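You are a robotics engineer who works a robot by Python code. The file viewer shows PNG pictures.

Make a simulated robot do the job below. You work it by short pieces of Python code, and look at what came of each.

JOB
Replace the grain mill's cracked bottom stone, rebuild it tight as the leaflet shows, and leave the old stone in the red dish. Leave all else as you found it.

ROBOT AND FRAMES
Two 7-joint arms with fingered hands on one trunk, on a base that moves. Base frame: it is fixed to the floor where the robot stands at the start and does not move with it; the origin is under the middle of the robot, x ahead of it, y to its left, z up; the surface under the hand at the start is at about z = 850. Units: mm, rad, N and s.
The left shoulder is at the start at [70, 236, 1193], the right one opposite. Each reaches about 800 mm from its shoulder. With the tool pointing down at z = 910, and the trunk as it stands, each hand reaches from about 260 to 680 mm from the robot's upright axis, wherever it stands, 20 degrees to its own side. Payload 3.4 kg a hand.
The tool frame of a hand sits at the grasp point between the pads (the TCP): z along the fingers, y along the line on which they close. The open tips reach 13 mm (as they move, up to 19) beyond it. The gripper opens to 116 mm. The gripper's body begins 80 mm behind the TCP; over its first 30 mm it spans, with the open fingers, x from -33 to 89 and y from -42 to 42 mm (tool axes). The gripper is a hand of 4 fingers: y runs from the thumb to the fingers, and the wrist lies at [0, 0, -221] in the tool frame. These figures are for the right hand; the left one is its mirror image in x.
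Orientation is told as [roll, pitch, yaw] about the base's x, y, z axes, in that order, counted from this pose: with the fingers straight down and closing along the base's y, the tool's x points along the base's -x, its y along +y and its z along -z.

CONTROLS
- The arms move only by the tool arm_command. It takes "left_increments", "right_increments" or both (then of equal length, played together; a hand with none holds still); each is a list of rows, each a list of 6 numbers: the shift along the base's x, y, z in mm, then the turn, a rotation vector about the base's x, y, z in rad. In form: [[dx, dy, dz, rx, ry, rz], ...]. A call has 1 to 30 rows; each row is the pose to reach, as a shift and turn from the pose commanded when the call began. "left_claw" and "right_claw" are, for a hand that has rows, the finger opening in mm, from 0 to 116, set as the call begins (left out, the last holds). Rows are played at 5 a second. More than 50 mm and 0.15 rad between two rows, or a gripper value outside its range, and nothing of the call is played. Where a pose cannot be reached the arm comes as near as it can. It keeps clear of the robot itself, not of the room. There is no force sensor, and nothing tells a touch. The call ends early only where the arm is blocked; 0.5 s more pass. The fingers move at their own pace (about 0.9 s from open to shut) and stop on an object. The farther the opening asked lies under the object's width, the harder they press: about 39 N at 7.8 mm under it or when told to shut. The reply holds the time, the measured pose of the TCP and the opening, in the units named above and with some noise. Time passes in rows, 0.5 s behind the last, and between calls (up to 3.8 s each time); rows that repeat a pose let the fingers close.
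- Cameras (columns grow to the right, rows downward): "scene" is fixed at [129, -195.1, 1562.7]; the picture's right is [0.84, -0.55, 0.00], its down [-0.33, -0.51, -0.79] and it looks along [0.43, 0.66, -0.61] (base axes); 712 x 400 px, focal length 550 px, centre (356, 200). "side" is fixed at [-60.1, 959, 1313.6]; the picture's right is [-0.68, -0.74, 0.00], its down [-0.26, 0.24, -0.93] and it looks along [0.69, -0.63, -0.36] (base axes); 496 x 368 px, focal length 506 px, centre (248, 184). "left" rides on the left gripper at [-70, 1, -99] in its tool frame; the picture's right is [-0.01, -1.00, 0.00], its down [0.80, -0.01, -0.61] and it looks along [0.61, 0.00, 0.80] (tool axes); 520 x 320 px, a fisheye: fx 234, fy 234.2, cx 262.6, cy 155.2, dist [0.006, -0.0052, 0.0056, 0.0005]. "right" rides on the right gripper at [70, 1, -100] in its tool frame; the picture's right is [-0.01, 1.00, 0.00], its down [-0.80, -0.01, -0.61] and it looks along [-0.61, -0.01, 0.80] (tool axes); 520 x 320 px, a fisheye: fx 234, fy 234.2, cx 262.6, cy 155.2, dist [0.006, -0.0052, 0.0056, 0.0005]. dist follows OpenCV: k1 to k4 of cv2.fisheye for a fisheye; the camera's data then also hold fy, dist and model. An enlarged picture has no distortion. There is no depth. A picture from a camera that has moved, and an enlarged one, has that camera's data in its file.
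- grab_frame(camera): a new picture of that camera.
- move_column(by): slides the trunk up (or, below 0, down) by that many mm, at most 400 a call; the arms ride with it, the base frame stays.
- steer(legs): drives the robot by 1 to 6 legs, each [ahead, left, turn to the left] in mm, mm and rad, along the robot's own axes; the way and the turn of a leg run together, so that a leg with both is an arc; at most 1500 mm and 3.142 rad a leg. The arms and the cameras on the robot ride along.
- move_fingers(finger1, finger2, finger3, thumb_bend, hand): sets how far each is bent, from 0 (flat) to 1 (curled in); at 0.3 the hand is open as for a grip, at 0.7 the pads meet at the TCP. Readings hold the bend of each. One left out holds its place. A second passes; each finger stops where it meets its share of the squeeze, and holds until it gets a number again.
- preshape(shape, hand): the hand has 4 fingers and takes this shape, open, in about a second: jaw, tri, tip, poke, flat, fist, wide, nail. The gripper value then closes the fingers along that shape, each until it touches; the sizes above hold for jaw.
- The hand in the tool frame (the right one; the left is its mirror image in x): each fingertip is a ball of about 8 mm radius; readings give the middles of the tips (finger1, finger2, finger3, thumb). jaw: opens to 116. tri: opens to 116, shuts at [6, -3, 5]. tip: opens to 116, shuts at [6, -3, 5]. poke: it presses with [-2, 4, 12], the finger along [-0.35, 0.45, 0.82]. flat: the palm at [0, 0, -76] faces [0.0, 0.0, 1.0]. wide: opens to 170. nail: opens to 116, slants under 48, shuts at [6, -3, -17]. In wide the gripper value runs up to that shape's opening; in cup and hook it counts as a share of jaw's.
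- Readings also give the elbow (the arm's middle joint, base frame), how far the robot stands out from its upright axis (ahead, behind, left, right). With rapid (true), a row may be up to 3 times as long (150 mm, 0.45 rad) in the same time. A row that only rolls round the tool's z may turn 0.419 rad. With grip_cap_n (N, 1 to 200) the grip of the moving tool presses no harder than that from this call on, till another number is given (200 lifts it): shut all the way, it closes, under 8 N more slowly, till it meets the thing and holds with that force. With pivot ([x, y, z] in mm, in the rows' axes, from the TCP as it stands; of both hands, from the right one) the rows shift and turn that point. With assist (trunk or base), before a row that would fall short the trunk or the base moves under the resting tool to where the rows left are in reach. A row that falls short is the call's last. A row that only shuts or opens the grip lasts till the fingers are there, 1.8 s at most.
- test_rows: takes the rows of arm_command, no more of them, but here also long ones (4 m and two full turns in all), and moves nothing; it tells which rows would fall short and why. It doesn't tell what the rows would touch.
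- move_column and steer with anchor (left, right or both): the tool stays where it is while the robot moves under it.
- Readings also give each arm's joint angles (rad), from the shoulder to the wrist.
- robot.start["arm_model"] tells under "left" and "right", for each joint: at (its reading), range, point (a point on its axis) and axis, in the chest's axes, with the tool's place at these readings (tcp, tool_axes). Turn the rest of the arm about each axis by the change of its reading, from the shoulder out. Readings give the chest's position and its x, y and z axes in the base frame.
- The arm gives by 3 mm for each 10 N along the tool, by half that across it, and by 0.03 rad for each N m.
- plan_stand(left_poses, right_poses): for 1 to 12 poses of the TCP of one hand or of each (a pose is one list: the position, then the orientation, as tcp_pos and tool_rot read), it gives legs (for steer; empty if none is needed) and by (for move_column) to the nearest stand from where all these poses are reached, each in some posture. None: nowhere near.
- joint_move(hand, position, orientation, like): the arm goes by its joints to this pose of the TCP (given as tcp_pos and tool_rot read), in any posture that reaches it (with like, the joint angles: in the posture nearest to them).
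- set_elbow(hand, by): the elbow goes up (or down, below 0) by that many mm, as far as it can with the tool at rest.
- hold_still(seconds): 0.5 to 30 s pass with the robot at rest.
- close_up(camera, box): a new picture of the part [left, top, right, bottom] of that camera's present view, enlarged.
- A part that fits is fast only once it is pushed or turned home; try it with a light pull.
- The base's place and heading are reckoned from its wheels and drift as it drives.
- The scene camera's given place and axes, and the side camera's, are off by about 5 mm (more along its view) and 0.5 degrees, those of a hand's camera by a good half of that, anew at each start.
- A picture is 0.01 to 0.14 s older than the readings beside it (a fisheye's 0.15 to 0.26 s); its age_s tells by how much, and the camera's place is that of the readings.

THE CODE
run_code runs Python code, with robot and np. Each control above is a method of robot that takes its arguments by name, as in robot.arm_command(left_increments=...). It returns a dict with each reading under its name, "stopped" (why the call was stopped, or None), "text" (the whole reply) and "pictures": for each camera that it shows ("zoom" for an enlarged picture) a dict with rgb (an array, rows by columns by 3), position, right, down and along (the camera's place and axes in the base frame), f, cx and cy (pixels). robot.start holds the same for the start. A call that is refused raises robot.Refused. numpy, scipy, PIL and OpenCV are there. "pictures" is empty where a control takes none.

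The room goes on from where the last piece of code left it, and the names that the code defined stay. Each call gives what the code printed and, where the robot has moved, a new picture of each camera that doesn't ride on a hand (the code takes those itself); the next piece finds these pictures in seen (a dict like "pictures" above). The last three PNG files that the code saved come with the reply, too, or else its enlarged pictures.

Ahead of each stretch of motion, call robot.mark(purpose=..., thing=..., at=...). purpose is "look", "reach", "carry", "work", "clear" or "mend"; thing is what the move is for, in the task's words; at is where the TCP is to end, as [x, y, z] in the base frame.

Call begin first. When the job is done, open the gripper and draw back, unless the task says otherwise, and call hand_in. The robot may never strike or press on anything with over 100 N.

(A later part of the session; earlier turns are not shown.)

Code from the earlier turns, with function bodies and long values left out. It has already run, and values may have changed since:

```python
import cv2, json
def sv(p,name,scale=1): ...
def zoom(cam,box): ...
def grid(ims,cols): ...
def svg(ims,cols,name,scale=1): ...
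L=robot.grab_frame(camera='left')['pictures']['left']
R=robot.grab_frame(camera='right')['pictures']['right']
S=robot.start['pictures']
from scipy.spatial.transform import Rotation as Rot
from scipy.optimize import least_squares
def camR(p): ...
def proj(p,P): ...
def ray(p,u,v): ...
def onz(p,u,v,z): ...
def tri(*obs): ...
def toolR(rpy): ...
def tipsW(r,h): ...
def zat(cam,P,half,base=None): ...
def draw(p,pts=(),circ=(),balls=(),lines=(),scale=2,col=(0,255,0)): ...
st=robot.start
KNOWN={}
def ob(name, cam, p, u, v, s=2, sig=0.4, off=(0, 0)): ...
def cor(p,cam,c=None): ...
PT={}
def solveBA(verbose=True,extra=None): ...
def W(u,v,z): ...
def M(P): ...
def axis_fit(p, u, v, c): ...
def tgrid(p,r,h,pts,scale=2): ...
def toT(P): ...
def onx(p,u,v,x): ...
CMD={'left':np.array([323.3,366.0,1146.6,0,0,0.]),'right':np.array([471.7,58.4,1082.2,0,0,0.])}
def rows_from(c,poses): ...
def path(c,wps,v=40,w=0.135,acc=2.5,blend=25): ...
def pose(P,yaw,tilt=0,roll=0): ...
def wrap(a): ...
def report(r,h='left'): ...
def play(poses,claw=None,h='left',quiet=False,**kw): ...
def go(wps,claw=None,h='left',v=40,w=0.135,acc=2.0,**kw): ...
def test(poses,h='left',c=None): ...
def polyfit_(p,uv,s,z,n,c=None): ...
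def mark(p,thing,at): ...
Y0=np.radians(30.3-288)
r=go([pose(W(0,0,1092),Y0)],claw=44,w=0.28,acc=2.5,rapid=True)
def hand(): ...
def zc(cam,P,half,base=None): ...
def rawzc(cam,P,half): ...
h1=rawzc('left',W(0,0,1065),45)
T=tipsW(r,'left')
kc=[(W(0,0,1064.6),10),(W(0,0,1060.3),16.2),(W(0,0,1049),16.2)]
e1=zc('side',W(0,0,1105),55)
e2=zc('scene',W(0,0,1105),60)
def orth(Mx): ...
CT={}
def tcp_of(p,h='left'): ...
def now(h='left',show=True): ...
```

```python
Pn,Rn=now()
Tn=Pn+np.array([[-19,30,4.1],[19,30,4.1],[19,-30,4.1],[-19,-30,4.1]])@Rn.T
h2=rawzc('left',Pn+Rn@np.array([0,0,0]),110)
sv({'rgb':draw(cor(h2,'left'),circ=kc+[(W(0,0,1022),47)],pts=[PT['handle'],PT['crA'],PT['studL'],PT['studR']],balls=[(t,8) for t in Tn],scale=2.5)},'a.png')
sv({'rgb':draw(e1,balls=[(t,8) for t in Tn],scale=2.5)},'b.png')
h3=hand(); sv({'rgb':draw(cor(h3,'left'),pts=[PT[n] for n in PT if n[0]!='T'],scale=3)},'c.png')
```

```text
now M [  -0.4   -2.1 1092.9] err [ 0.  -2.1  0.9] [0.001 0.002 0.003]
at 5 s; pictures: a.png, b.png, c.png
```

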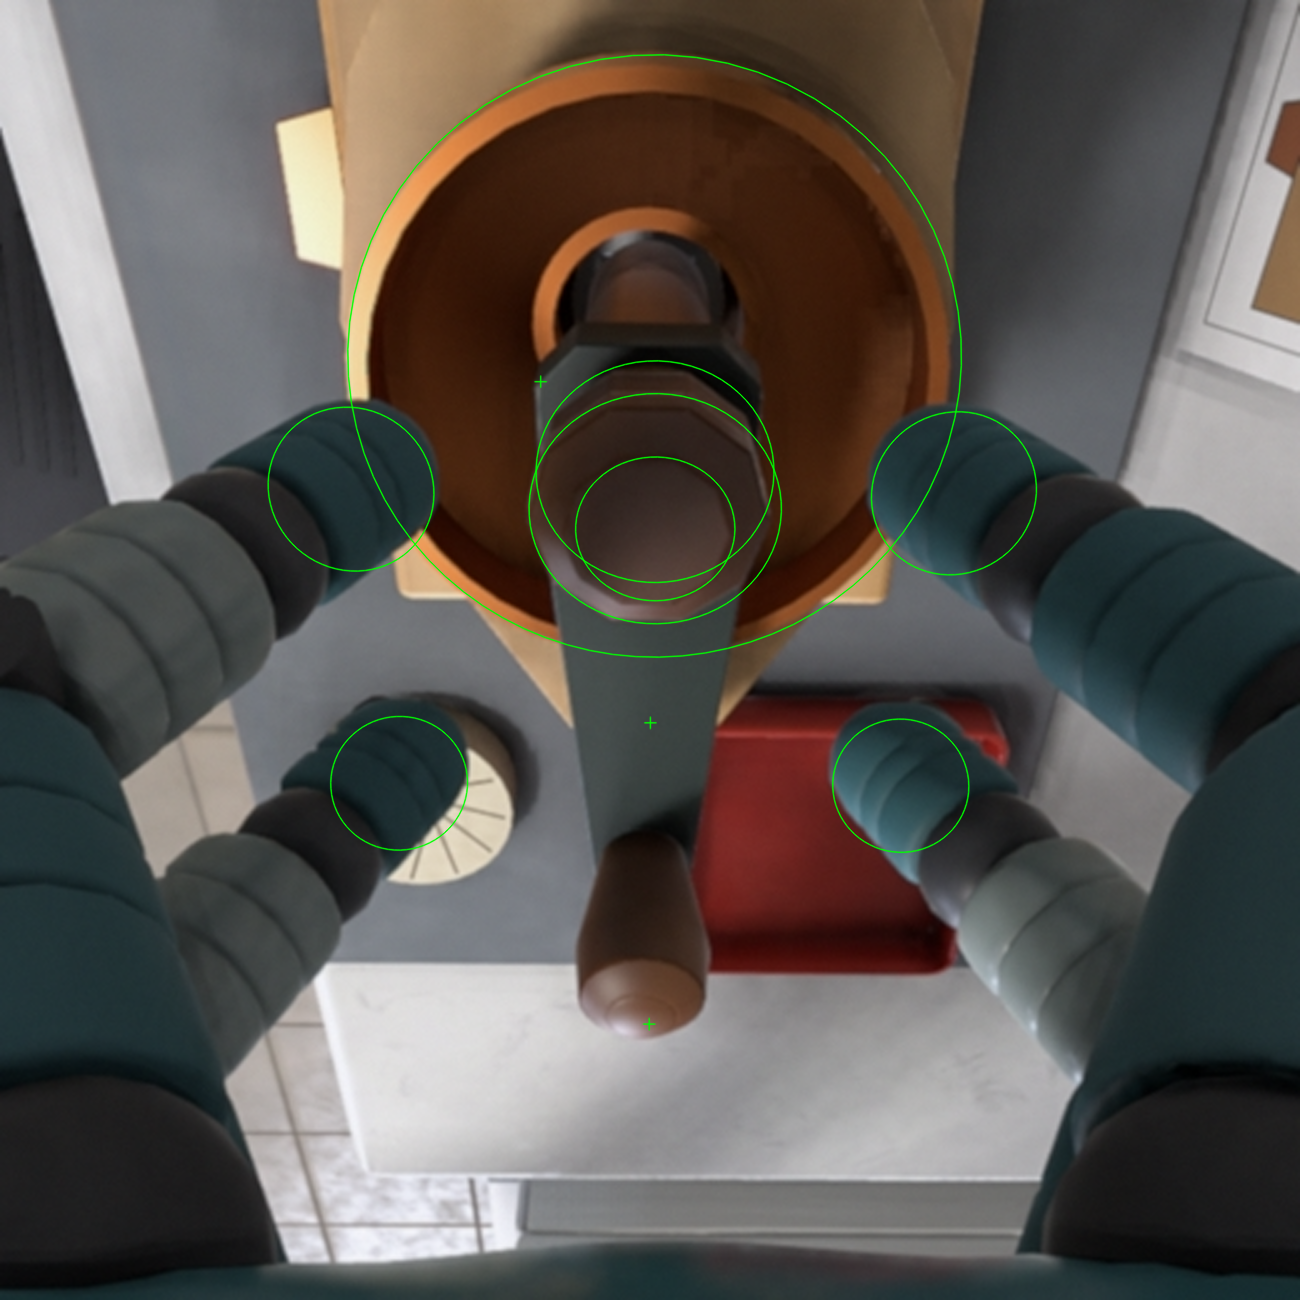

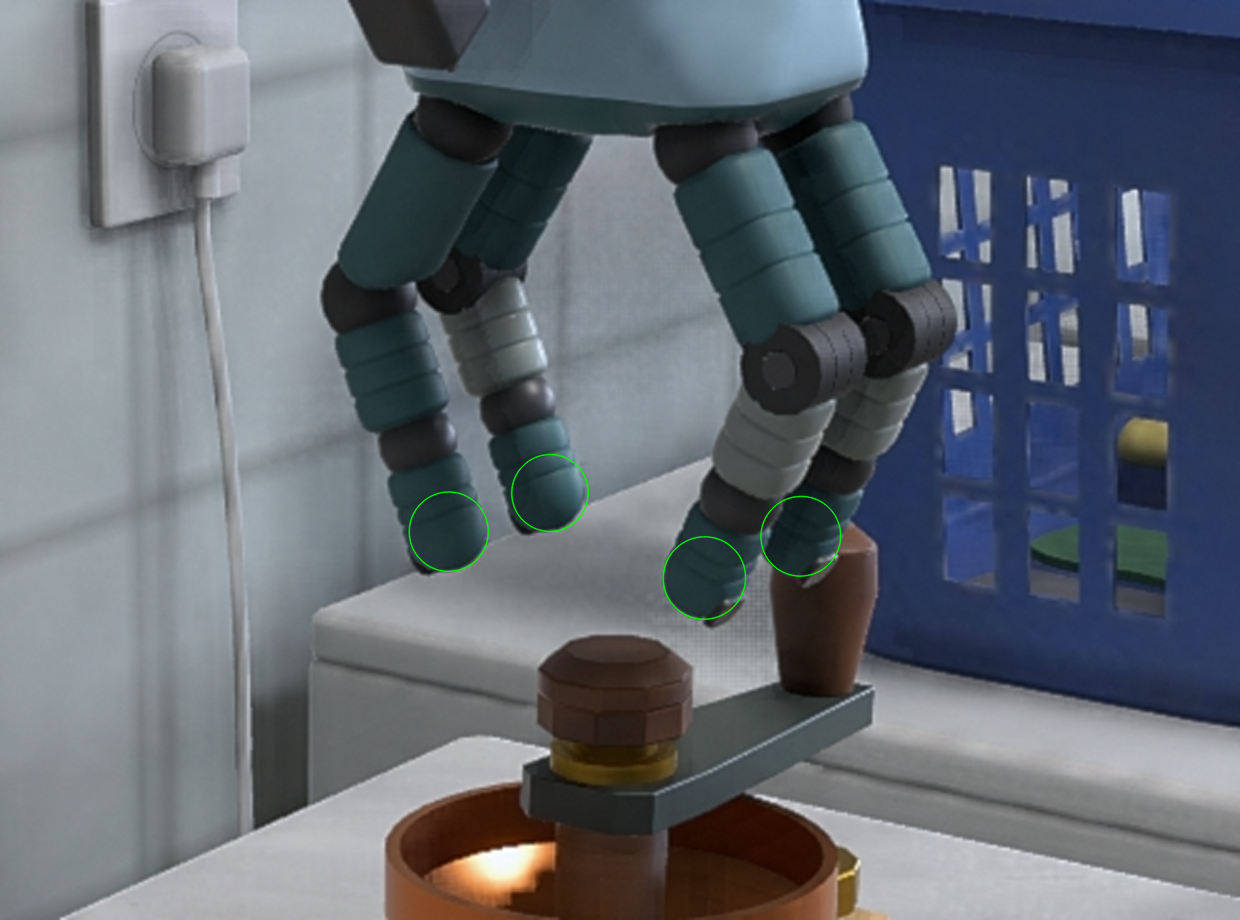

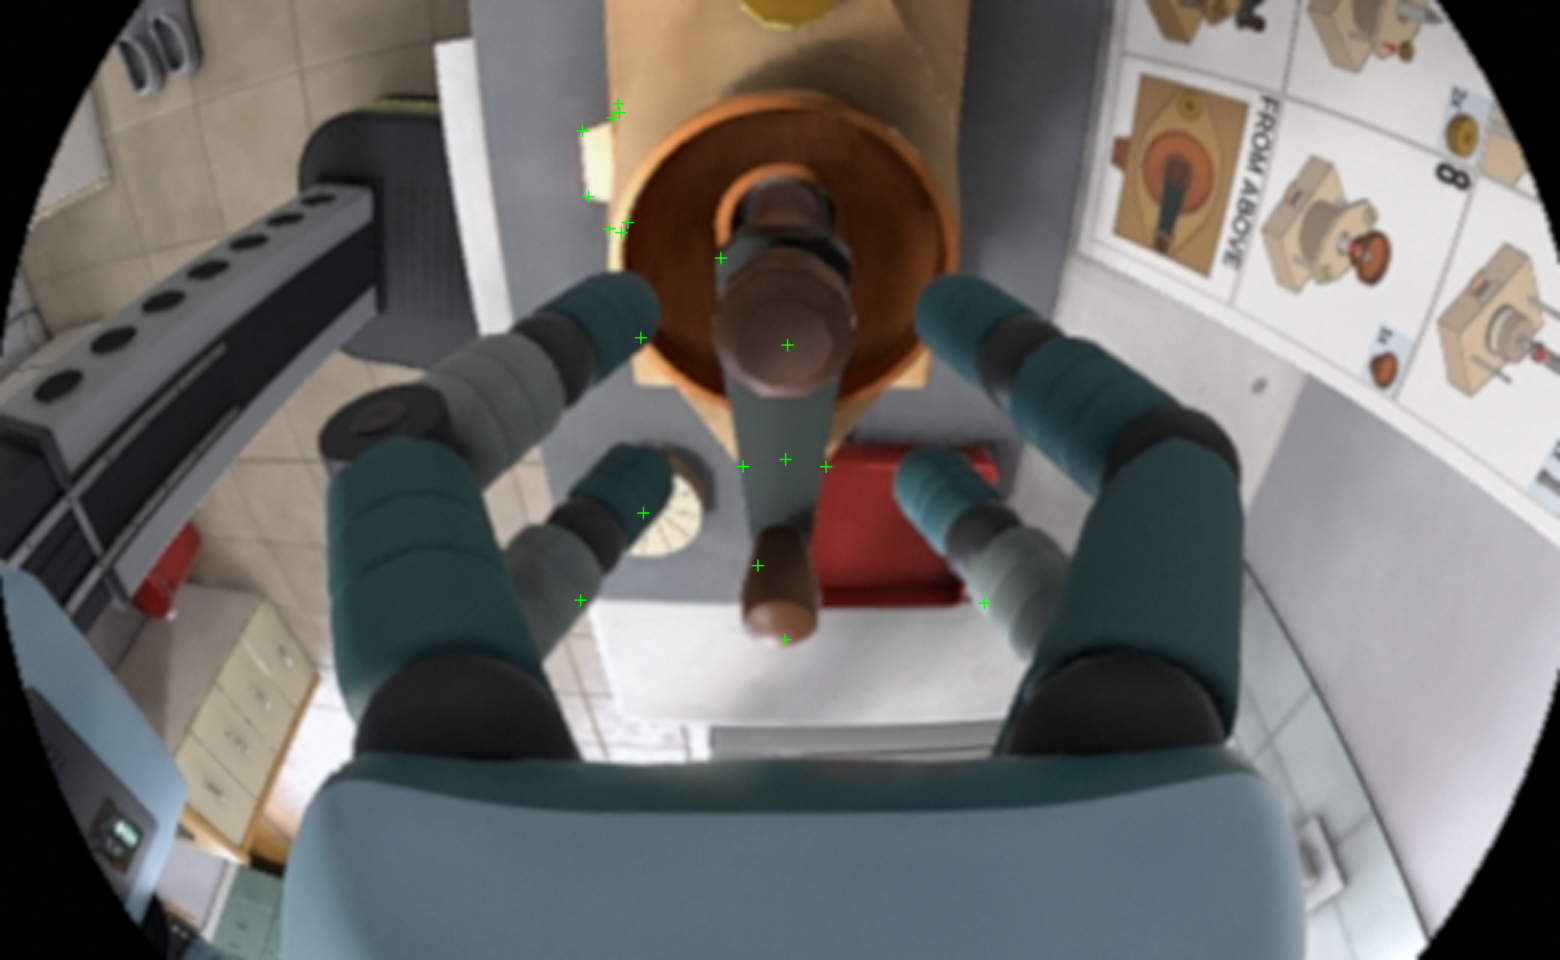

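```python
ob('knob','left',h1,501,529,2,0.3); ob('handle','left',h2,642,1015,2.5,0.5); ob('sp1','left',h2,277,125,2.5,0.6); ob('sp2','left',h2,297,258,2.5,0.6)
for i,(u,v) in enumerate([(354,481),(400,770),(899,771),(951,485)]):
    KNOWN['Tb%d'%i]=(Tn[i],0.6); ob('Tb%d'%i,'left',h2,u,v,2.5,0.6)
s=solveBA()
print({n:M(PT[n]).round(1) for n in ('knob','studL','studR','handle','stone')})
AX=W(-0.3,0,0)
BIAS=np.array([0,-2.0,0.9])
def at(P,z): return np.array([P[0],P[1],z])
def tp(P,yaw,tilt=0,roll=0): return pose(np.array(P)-BIAS,yaw,tilt,roll)
r=go([tp(at(AX,1059.5),Y0)],v=14)
now()
```

```text
scene [6.326 0.821 5.799] [ 0.188  0.07  -0.338]
side [-0.145  1.76  -5.735] [-0.023 -0.248 -0.171]
left [ 0.504  4.132 -2.89 ] [0.092 0.173 0.123]
right [ 0.512 -2.193  1.934] [-0.183 -0.219 -0.204]
[('TL2', 'side', 0.93), ('TR0', 'side', 1.0), ('crA', 'scene', 0.76), ('crA', 'side', 0.69), ('plB', 'scene', 0.69), ('sp1', 'left', 0.61)]
{'knob': array([  -0.6,   -0.3, 1064.6]), 'studL': array([  -0.4,   77.6, 1000.3]), 'studR': array([  -0.4,  -78.2, 1000.2]), 'handle': array([  -0.6,  -86.9, 1071.9]), 'stone': array([ -85.6, -210.5,  878.6])}
t 6.7 M [  -0.3   -0.3 1058.6] yaw -4.498 err [ 0.  -2.3  0. ] [0.001 0.001 0.003] w 44.1 stop None
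   j [-0.817, 2.196, 0.784, 1.496, 1.99, -1.478, -2.564] tips [[-18.2, 29.9, 3.8], [18.8, 29.5, 4.2], [19.0, -29.7, 4.2], [-19.0, -29.8, 4.2]]
now M [  -0.4    1.  1058.1] err [-0.3 -1.  -0.5] [0.003 0.003 0.002]
at 7 s; pictures: scene, side
```

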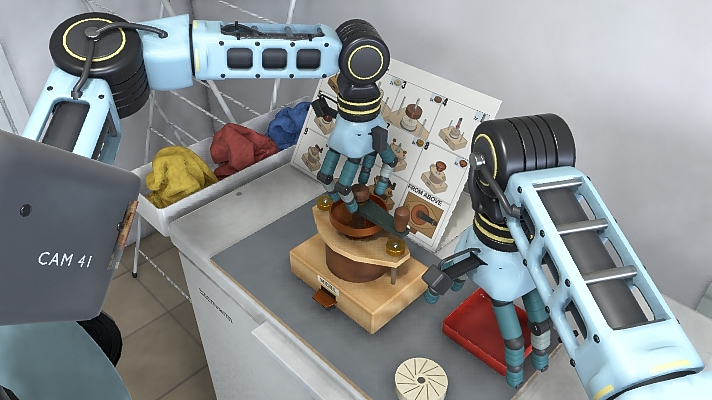

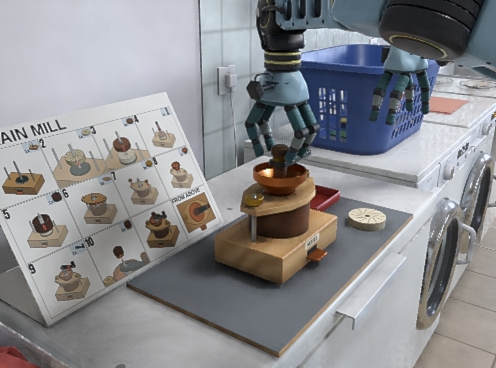

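```python
def grip(wd,cap=None,n=1,**kw):
    a={} if cap is None else {'grip_cap_n':cap}
    return play([CMD['left']]*n,claw=wd,**a,**kw)
h4=rawzc('left',W(0,0,1060),70)
r=grip(0,cap=25)
now()
h5=rawzc('left',W(0,0,1060),70)
sv({'rgb':grid([draw(cor(h4,'left'),circ=kc,scale=1.5),draw(cor(h5,'left'),circ=kc,scale=1.5)],2)},'a.png')
sv(zc('side',W(0,0,1060),25),'b.png',2)
print(r['text'])
```

```text
t 8.8 M [  -0.4    0.1 1058.5] yaw -4.498 err [-0.2 -1.9 -0.1] [0.001 0.001 0.005] w 6.2 stop None
   j [-0.817, 2.194, 0.784, 1.496, 1.99, -1.477, -2.564] tips [[-19.2, 5.8, 3.9], [18.5, 14.2, 3.0], [18.9, -15.8, 4.0], [-19.5, -7.7, 4.1]]
now M [  -0.5    1.4 1058.1] err [-0.5 -0.7 -0.5] [0.002 0.003 0.002]
clock: 8.8
left_tcp_pos: [508.9, 366.2, 1058.5]
left_tool_rot: [0.001, -0.001, 1.79]
left_gripper_width: 6.2
left_shape: jaw
left_bend: [0.71, 0.66, 0.65, 0.69]
left_fingertips: [[-19.2, 5.8, 3.9], [18.5, 14.2, 3.0], [18.9, -15.8, 4.0], [-19.5, -7.7, 4.1]]
left_joint angles: [-0.817, 2.194, 0.784, 1.496, 1.99, -1.477, -2.564]
left_elbow: [212.0, 443.2, 1299.8]
right_tcp_pos: [471.2, 58.3, 1082.4]
right_tool_rot: [-0.002, 0.001, 0.0]
right_gripper_width: 115.9
right_shape: jaw
right_bend: [0.3, 0.3, 0.3, 0.3]
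right_fingertips: [[18.6, 66.4, 4.4], [-18.6, 65.7, 4.7], [-18.8, -65.4, 4.5], [19.3, -66.0, 5.6]]
right_joint angles: [1.665, 0.007, -1.323, 1.222, -1.567, 1.836, 2.798]
right_elbow: [342.5, -212.2, 1225.3]
left joints allow a turn about the tool's z of: [0.349, -5.76]
trunk travel left (down, up): [-700.0, 240.0]
robot x, y, heading: [1.0, -2.0, -0.001]
stands out: [569.0, 263.0, 521.0, 292.0]
chest position: [3.8, 2.0, 1192.8]
chest axes: [[1.0, 0.0001, -0.0029], [-0.0001, 1.0, -0.0015], [0.0029, 0.0015, 1.0]]
at 9 s; pictures: scene, side, a.png, b.png
```

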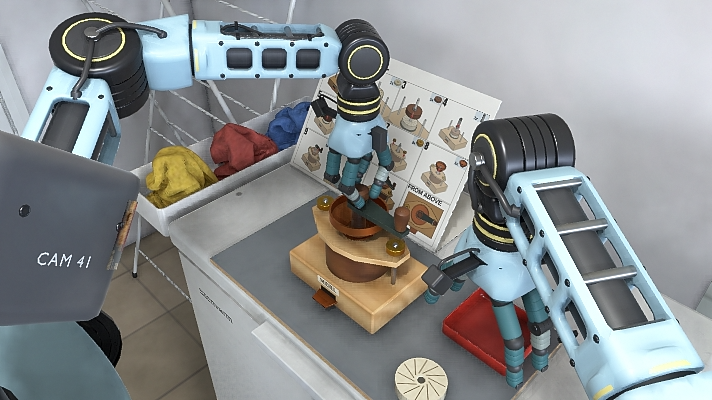

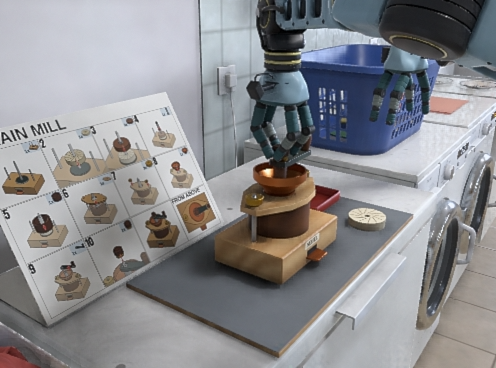

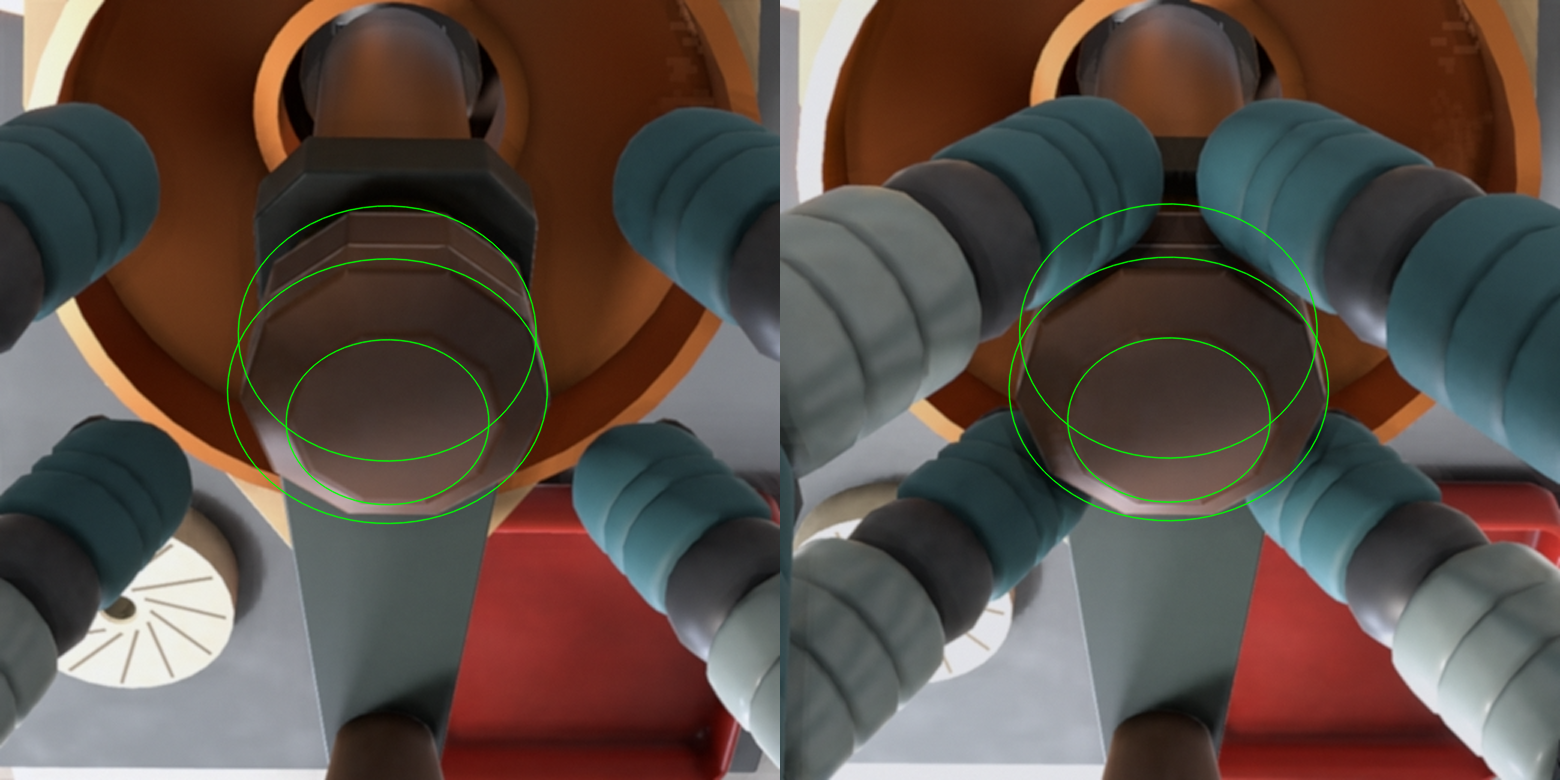

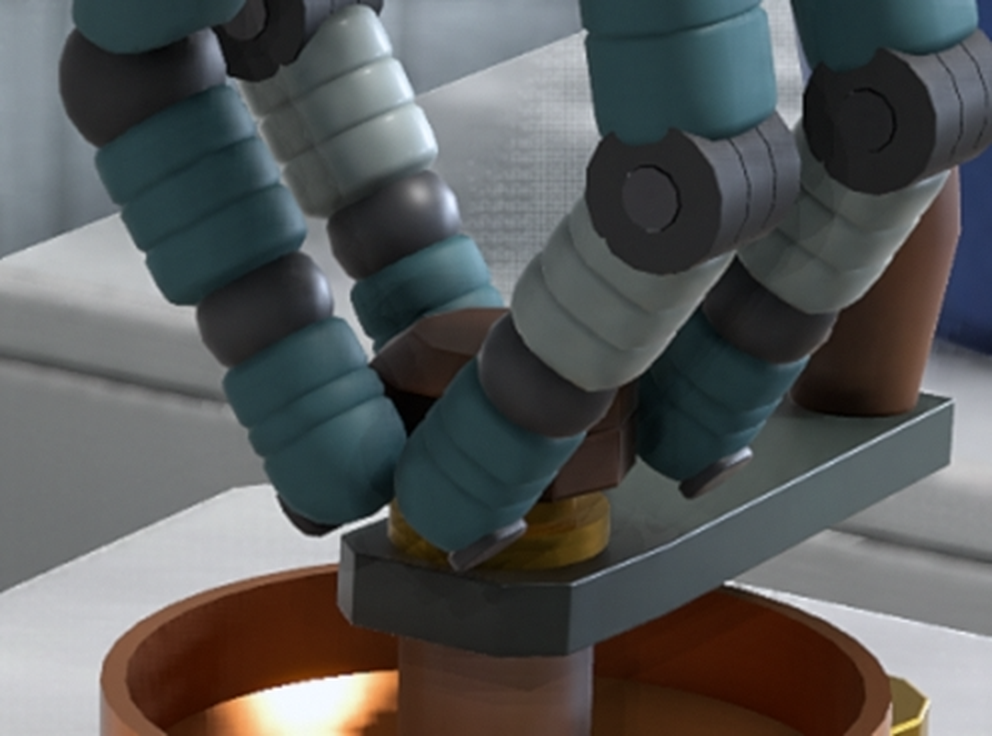

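```python
BIAS=np.zeros(3)
def screw_rows(axis,dyaw,dz=0,w=0.135,acc=2.0):
    c=CMD['left']; pp=path(np.zeros(6),[np.array([0,0,0,0,0,dyaw])],w=w,acc=acc); out=[]
    for q in pp:
        a=q[5]; o=Rot.from_rotvec([0,0,a]).apply(np.r_[c[:2]-axis[:2],0])
        out.append(np.r_[axis[:2]+o[:2],c[2]+dz*a/dyaw,c[3],c[4],c[5]+a])
    return out
def axis_from_tool(x,y):
    c=CMD['left']; return c[:3]+toolR(c[3:])@np.array([x,y,0])
KAX=axis_from_tool(2.3,-0.5); print(M(KAX))
REFB=zoom('side',[205,225,345,290])
mark('work','unscrew the knob',KAX)
r=play(screw_rows(KAX,0.7,0.2,w=0.12))
now()
h6=rawzc('left',W(0,0,1060),70)
sv({'rgb':grid([draw(cor(h5,'left'),circ=kc,scale=1.5),draw(cor(h6,'left'),circ=kc,scale=1.5)],2)},'a.png')
sv(zc('side',W(0,0,1060),25),'b.png',2)
def moved():
    n=zoom('side',[205,225,345,290]); a=cv2.cvtColor(REFB['rgb'],cv2.COLOR_RGB2GRAY).astype(np.float32); b=cv2.cvtColor(n['rgb'],cv2.COLOR_RGB2GRAY).astype(np.float32)
    nn=cor(n,'side'); out=[]
    for P in (W(-70,0,900),W(-68,97,865),W(68,98,885)):
        u,v=proj(nn,P)[0].astype(int); k=22
        try:
            t=a[v-k:v+k,u-k:u+k]; s=b[max(0,v-k-12):v+k+12,max(0,u-k-12):u+k+12]
            m=cv2.matchTemplate(s,t,cv2.TM_CCOEFF_NORMED); _,mx,_,loc=cv2.minMaxLoc(m); out.append((loc[0]-min(12,u-k),loc[1]-min(12,v-k),round(mx,2)))
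        except Exception as e: out.append(None)
    print('base shift px (0.5 mm each)',out)
moved()
```

```text
[   0.626   -0.347 1058.6  ]
t 10.8 M [  -0.    -1.1 1055.8] yaw -3.798 err [ 1.7 -1.9 -3. ] [ 0.001  0.003 -0.006] w 3.5 stop None
   j [-0.771, 2.218, 0.71, 1.504, 2.03, -1.443, -1.883] tips [[-18.4, 3.2, 2.7], [19.1, 8.2, 3.2], [18.4, -7.3, 1.9], [-21.1, -1.0, 0.1]]
now M [   0.7   -0.1 1055.9] err [ 2.2 -0.7 -2.9] [ 0.004  0.003 -0.007]
base shift px (0.5 mm each) [(0, 0, 1.0), (0, 0, 1.0), (0, 1, 1.0)]
at 11 s; pictures: scene, side, a.png, b.png
```

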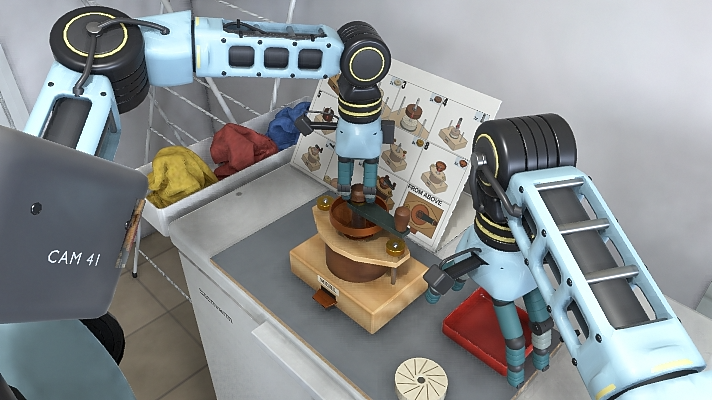

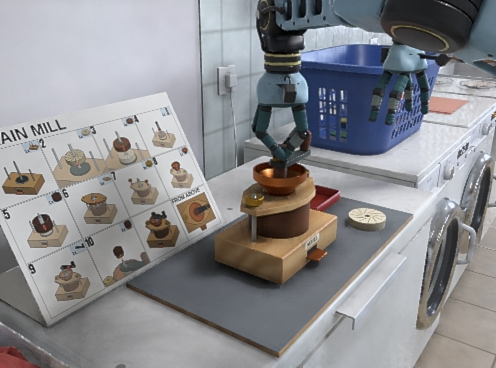

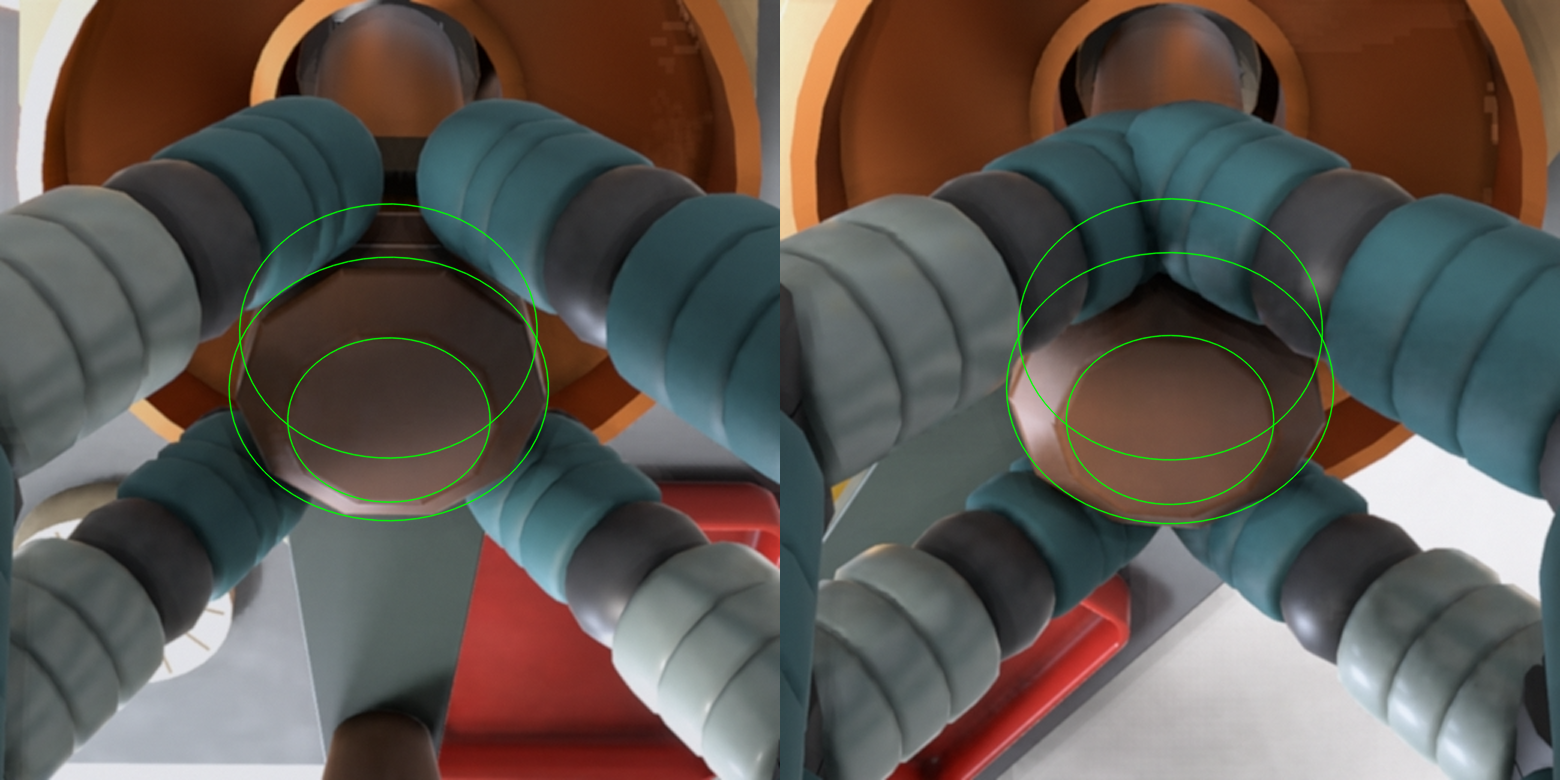

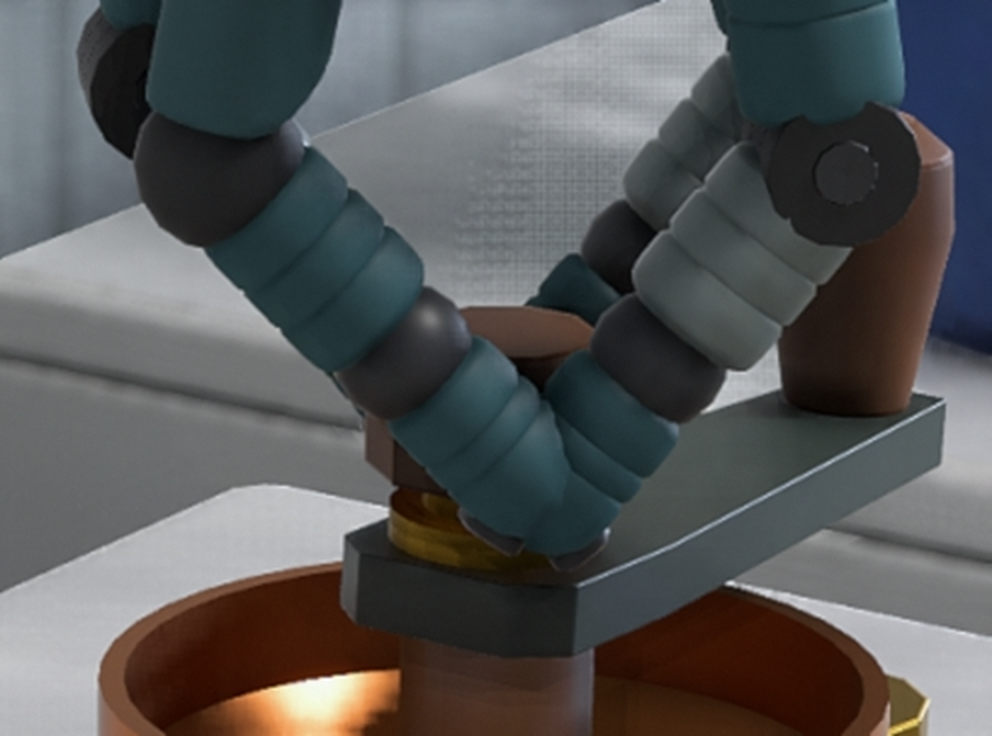

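```python
mark('mend','regrip the knob with three fingers',KAX)
r=robot.preshape(shape='tri',hand='left'); report(r); now()
h7=rawzc('left',W(0,0,1060),70); h8=hand()
sv({'rgb':draw(cor(h7,'left'),circ=kc,scale=2)},'a.png'); sv(h8,'c.png',2.5)
sv(zoom('side',[262,125,322,170]),'b.png',2.5)
```

```text
t 11.7 M [  -1.9    0.1 1059.6] yaw -3.798 err [-0.4 -1.1  0.8] [-0.004  0.    -0.   ] w 114.3 stop None
   j [-0.77, 2.215, 0.712, 1.503, 2.032, -1.443, -1.883] tips [[-19.1, 58.3, 8.0], [19.3, 58.7, 7.1], [19.0, -61.0, 6.4], [-18.7, -58.6, 7.2]]
now M [  -1.2    1.1 1059.9] err [ 0.  -0.   1.1] [ 0.003 -0.003 -0.004]
at 12 s; pictures: scene, side, a.png, c.png, b.png
```

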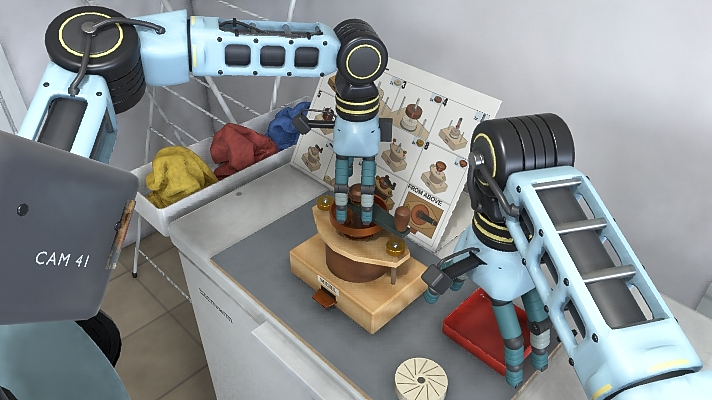

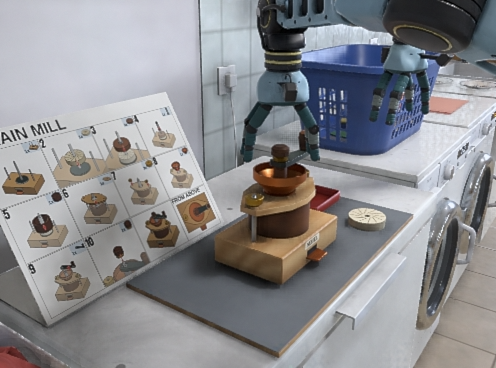

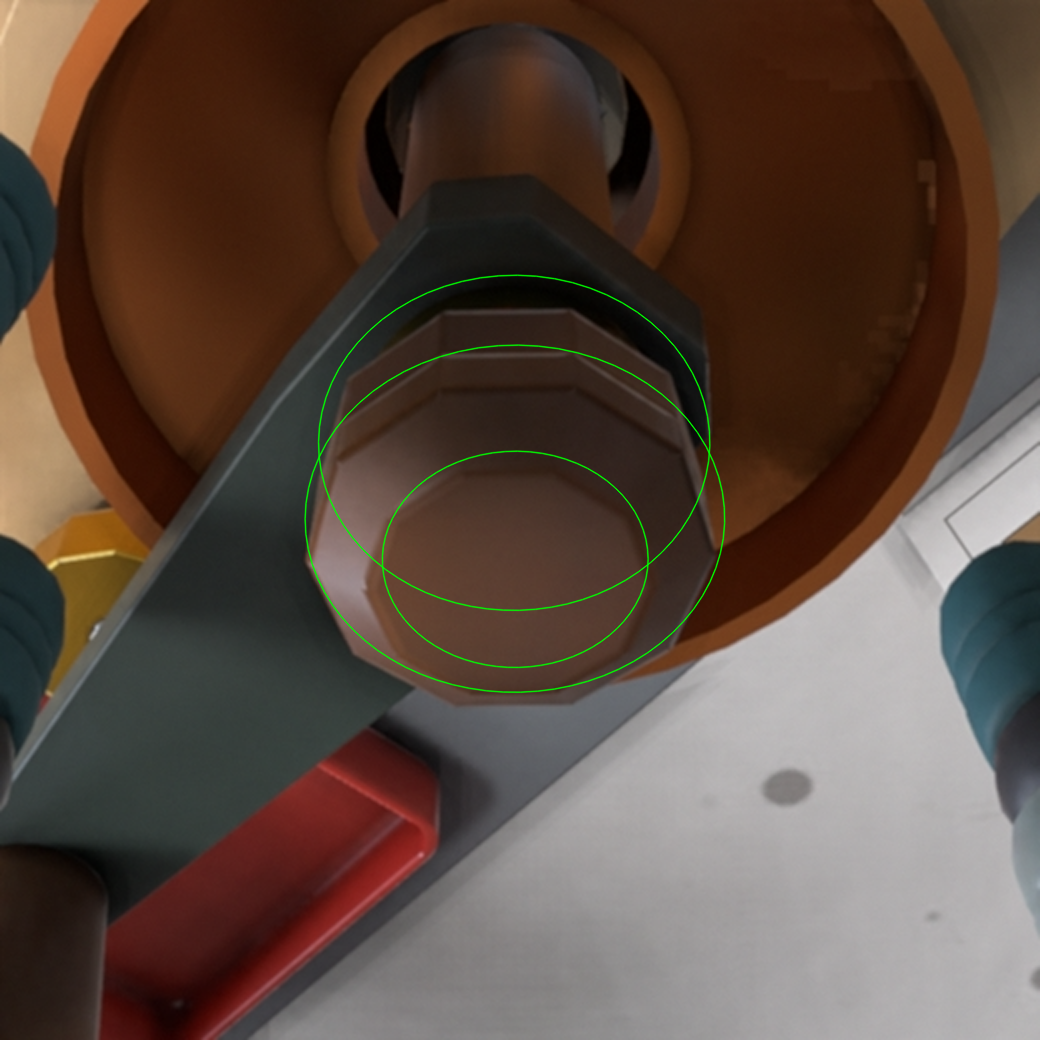

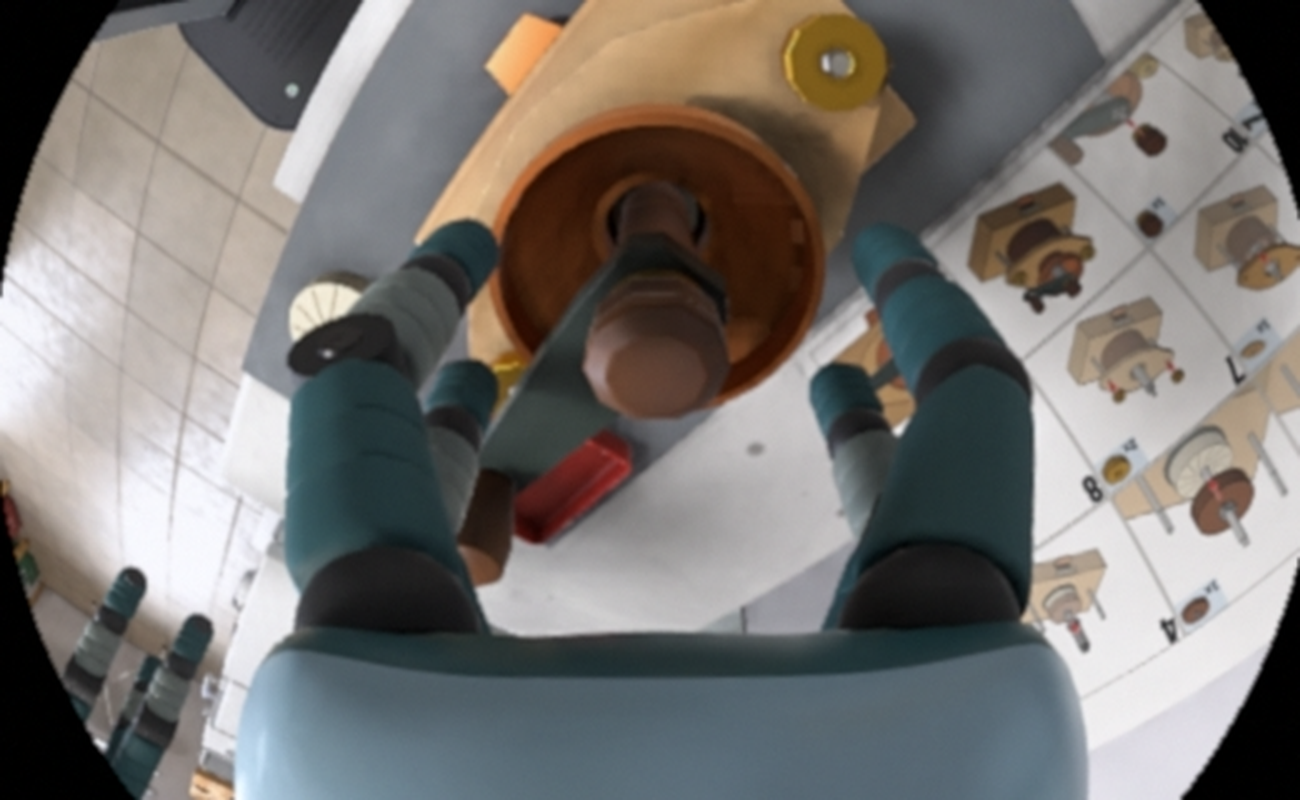

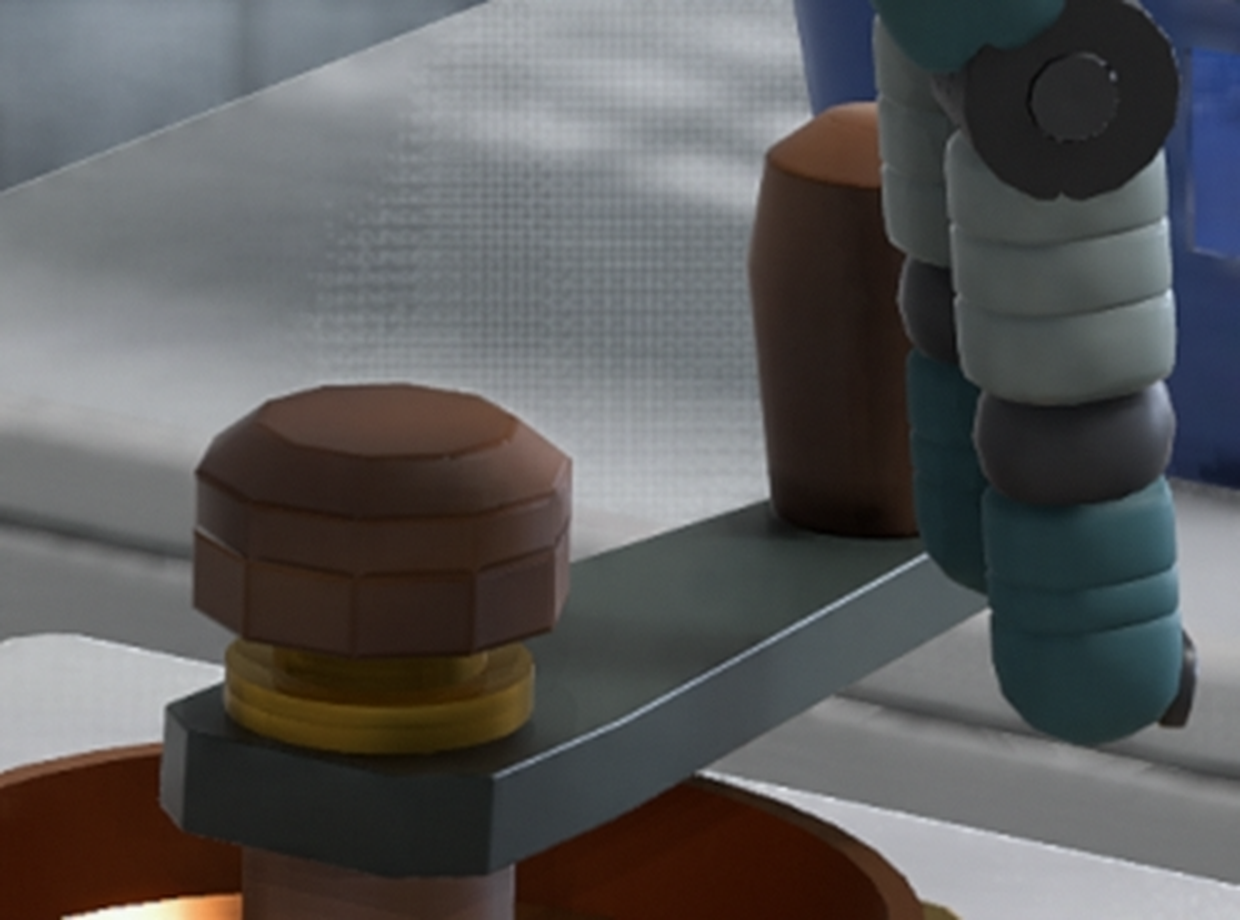

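```python
Pn,Rn=now()
h7=rawzc('left',W(0,0,1060),45)
sv({'rgb':draw(cor(h7,'left'),circ=kc,scale=2)},'a.png')
K2b=zoom('scene',[340,180,420,225]); sv(K2b,'b.png',2)
```

```text
now M [  -1.2    1.1 1059.9] err [ 0.  -0.   1.1] [ 0.003 -0.003 -0.004]
at 12 s; pictures: a.png, b.png
```

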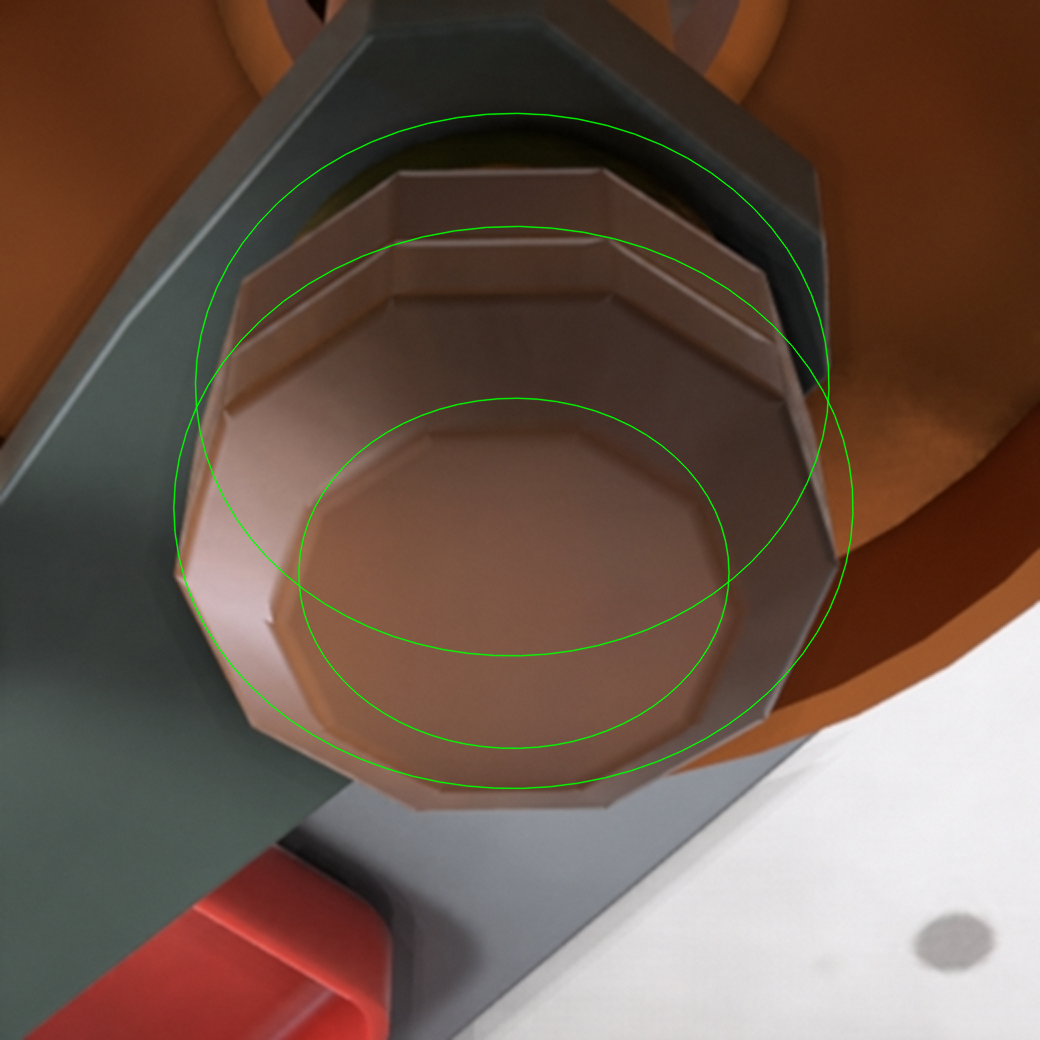

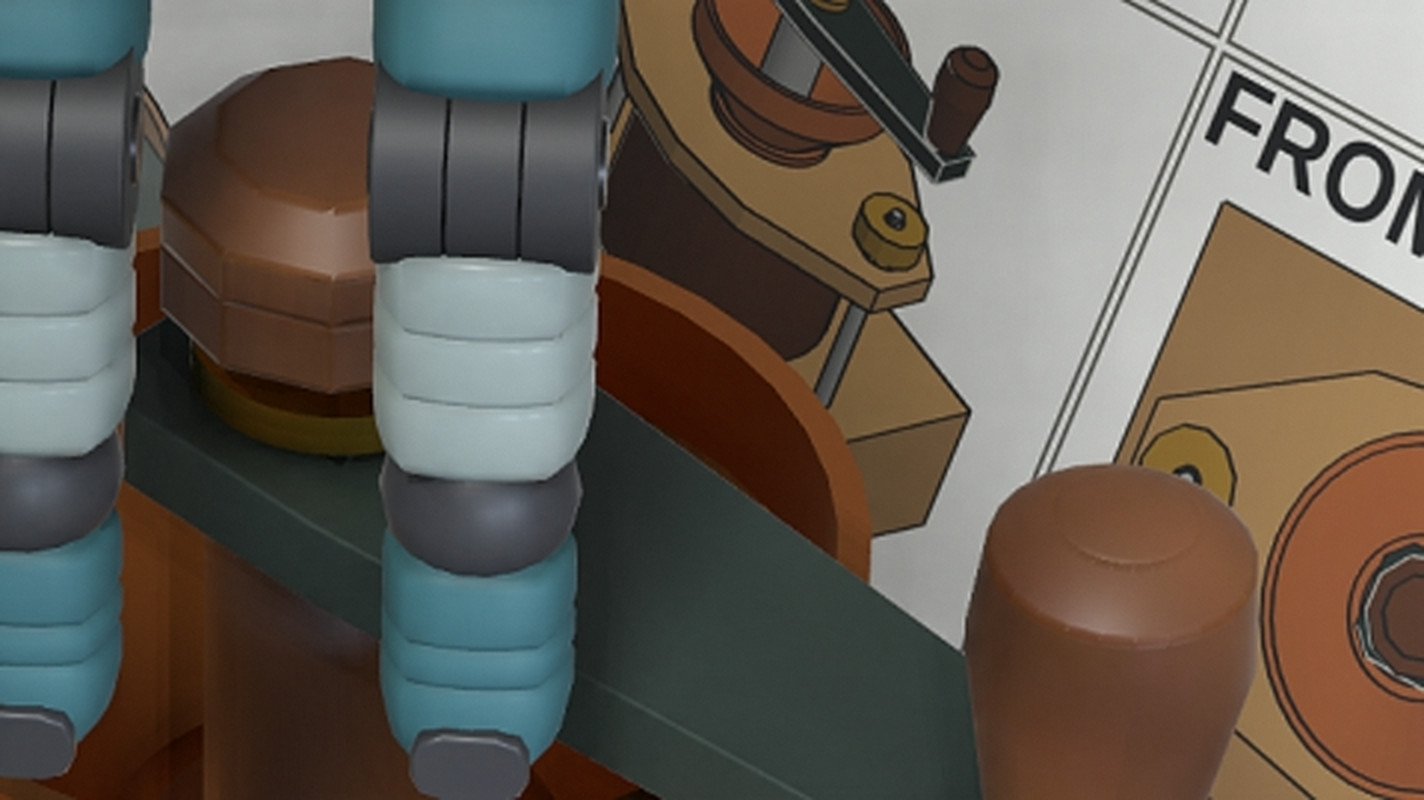

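```python
def fitring(praw,uv,s,z,n):
    p=cor(praw,'left'); Pn,Rn=tcp_of(praw)
    c,rr,a,m=polyfit_(p,uv,s,z,n)
    ct=Rn.T@(np.r_[c,z]-Pn)
    print('M',M(np.r_[c,z]).round(1),'r',rr.mean().round(2),rr.std().round(2),'ang',m,'tool',ct.round(1)); return ct
fitring(h7,[(393,298),(611,295),(783,400),(838,560),(767,717),(609,806),(418,809),(251,724),(176,575),(226,415)],2,1060.3,10)
fitring(h1,[(415,264),(594,266),(729,362),(771,513),(711,653),(578,733),(420,732),(289,650),(231,510),(275,360)],2,1060.3,10)
fitring(h4,[(347,271),(449,272),(524,320),(549,398),(517,471),(440,514),(350,513),(272,468),(240,395),(270,318)],1.5,1060.3,10)
```

```text
M [   1.3   -2.  1060.3] r 15.93 0.09 ang 17.9 tool [ 4.   0.  -0.3]
M [  -0.7   -1.4 1060.3] r 15.89 0.03 ang 12.4 tool [-0.7  0.2 32.6]
M [   0.9    0.  1060.3] r 15.64 0.08 ang 12.4 tool [ 1.  -1.2 -2.2]
at 12 s; pictures: none, as the robot has not moved
```

```python
def pnp_ring(praw,uv,s,r,n=None):
    # horizontal ring of known radius -> centre in tool frame
    p=cor(praw,'left'); Pn,Rn=tcp_of(praw); z0=p['position'][2]-100
    c,rr,a,m=polyfit_(p,uv,s,z0,n or 1)
    P=np.array([onz(p,u/s,v/s,z0)[:2] for u,v in uv]); f=least_squares(lambda x:np.linalg.norm(P-x[:2],axis=1)-x[2],np.r_[P.mean(0),r]).x
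    Cw=p['position']+(np.r_[f[:2],z0]-p['position'])*r/f[2]; ct=Rn.T@(Cw-Pn)
    print('M',M(Cw).round(1),'ang',m,'tool',ct.round(1)); return ct
r=robot.preshape(shape='jaw',hand='left')
KAX=axis_from_tool(3.6,-0.2); print(M(KAX))
mark('mend','regrip the knob centred',at(KAX,1058.6))
r=play([pose(at(KAX,1058.6),-3.772)]*5,claw=6,grip_cap_n=200)
now()
h9=rawzc('left',W(0,0,1060),70); sv({'rgb':draw(cor(h9,'left'),circ=kc,scale=2)},'a.png')
```

```text
[   1.233   -1.535 1058.8  ]
t 14.2 M [   0.5   -2.9 1058.7] yaw -3.772 err [-0.4 -1.4  0.1] [-0.003 -0.001 -0.004] w 16.3 stop None
   j [-0.777, 2.229, 0.714, 1.492, 2.039, -1.44, -1.857] tips [[-18.3, 18.0, 5.1], [19.0, 18.7, 5.0], [18.5, -21.0, 4.5], [-18.9, -14.6, 4.3]]
now M [   2.4   -1.9 1058.3] err [ 1.3 -0.1 -0.3] [ 0.003 -0.004 -0.003]
at 14 s; pictures: scene, side, a.png
```

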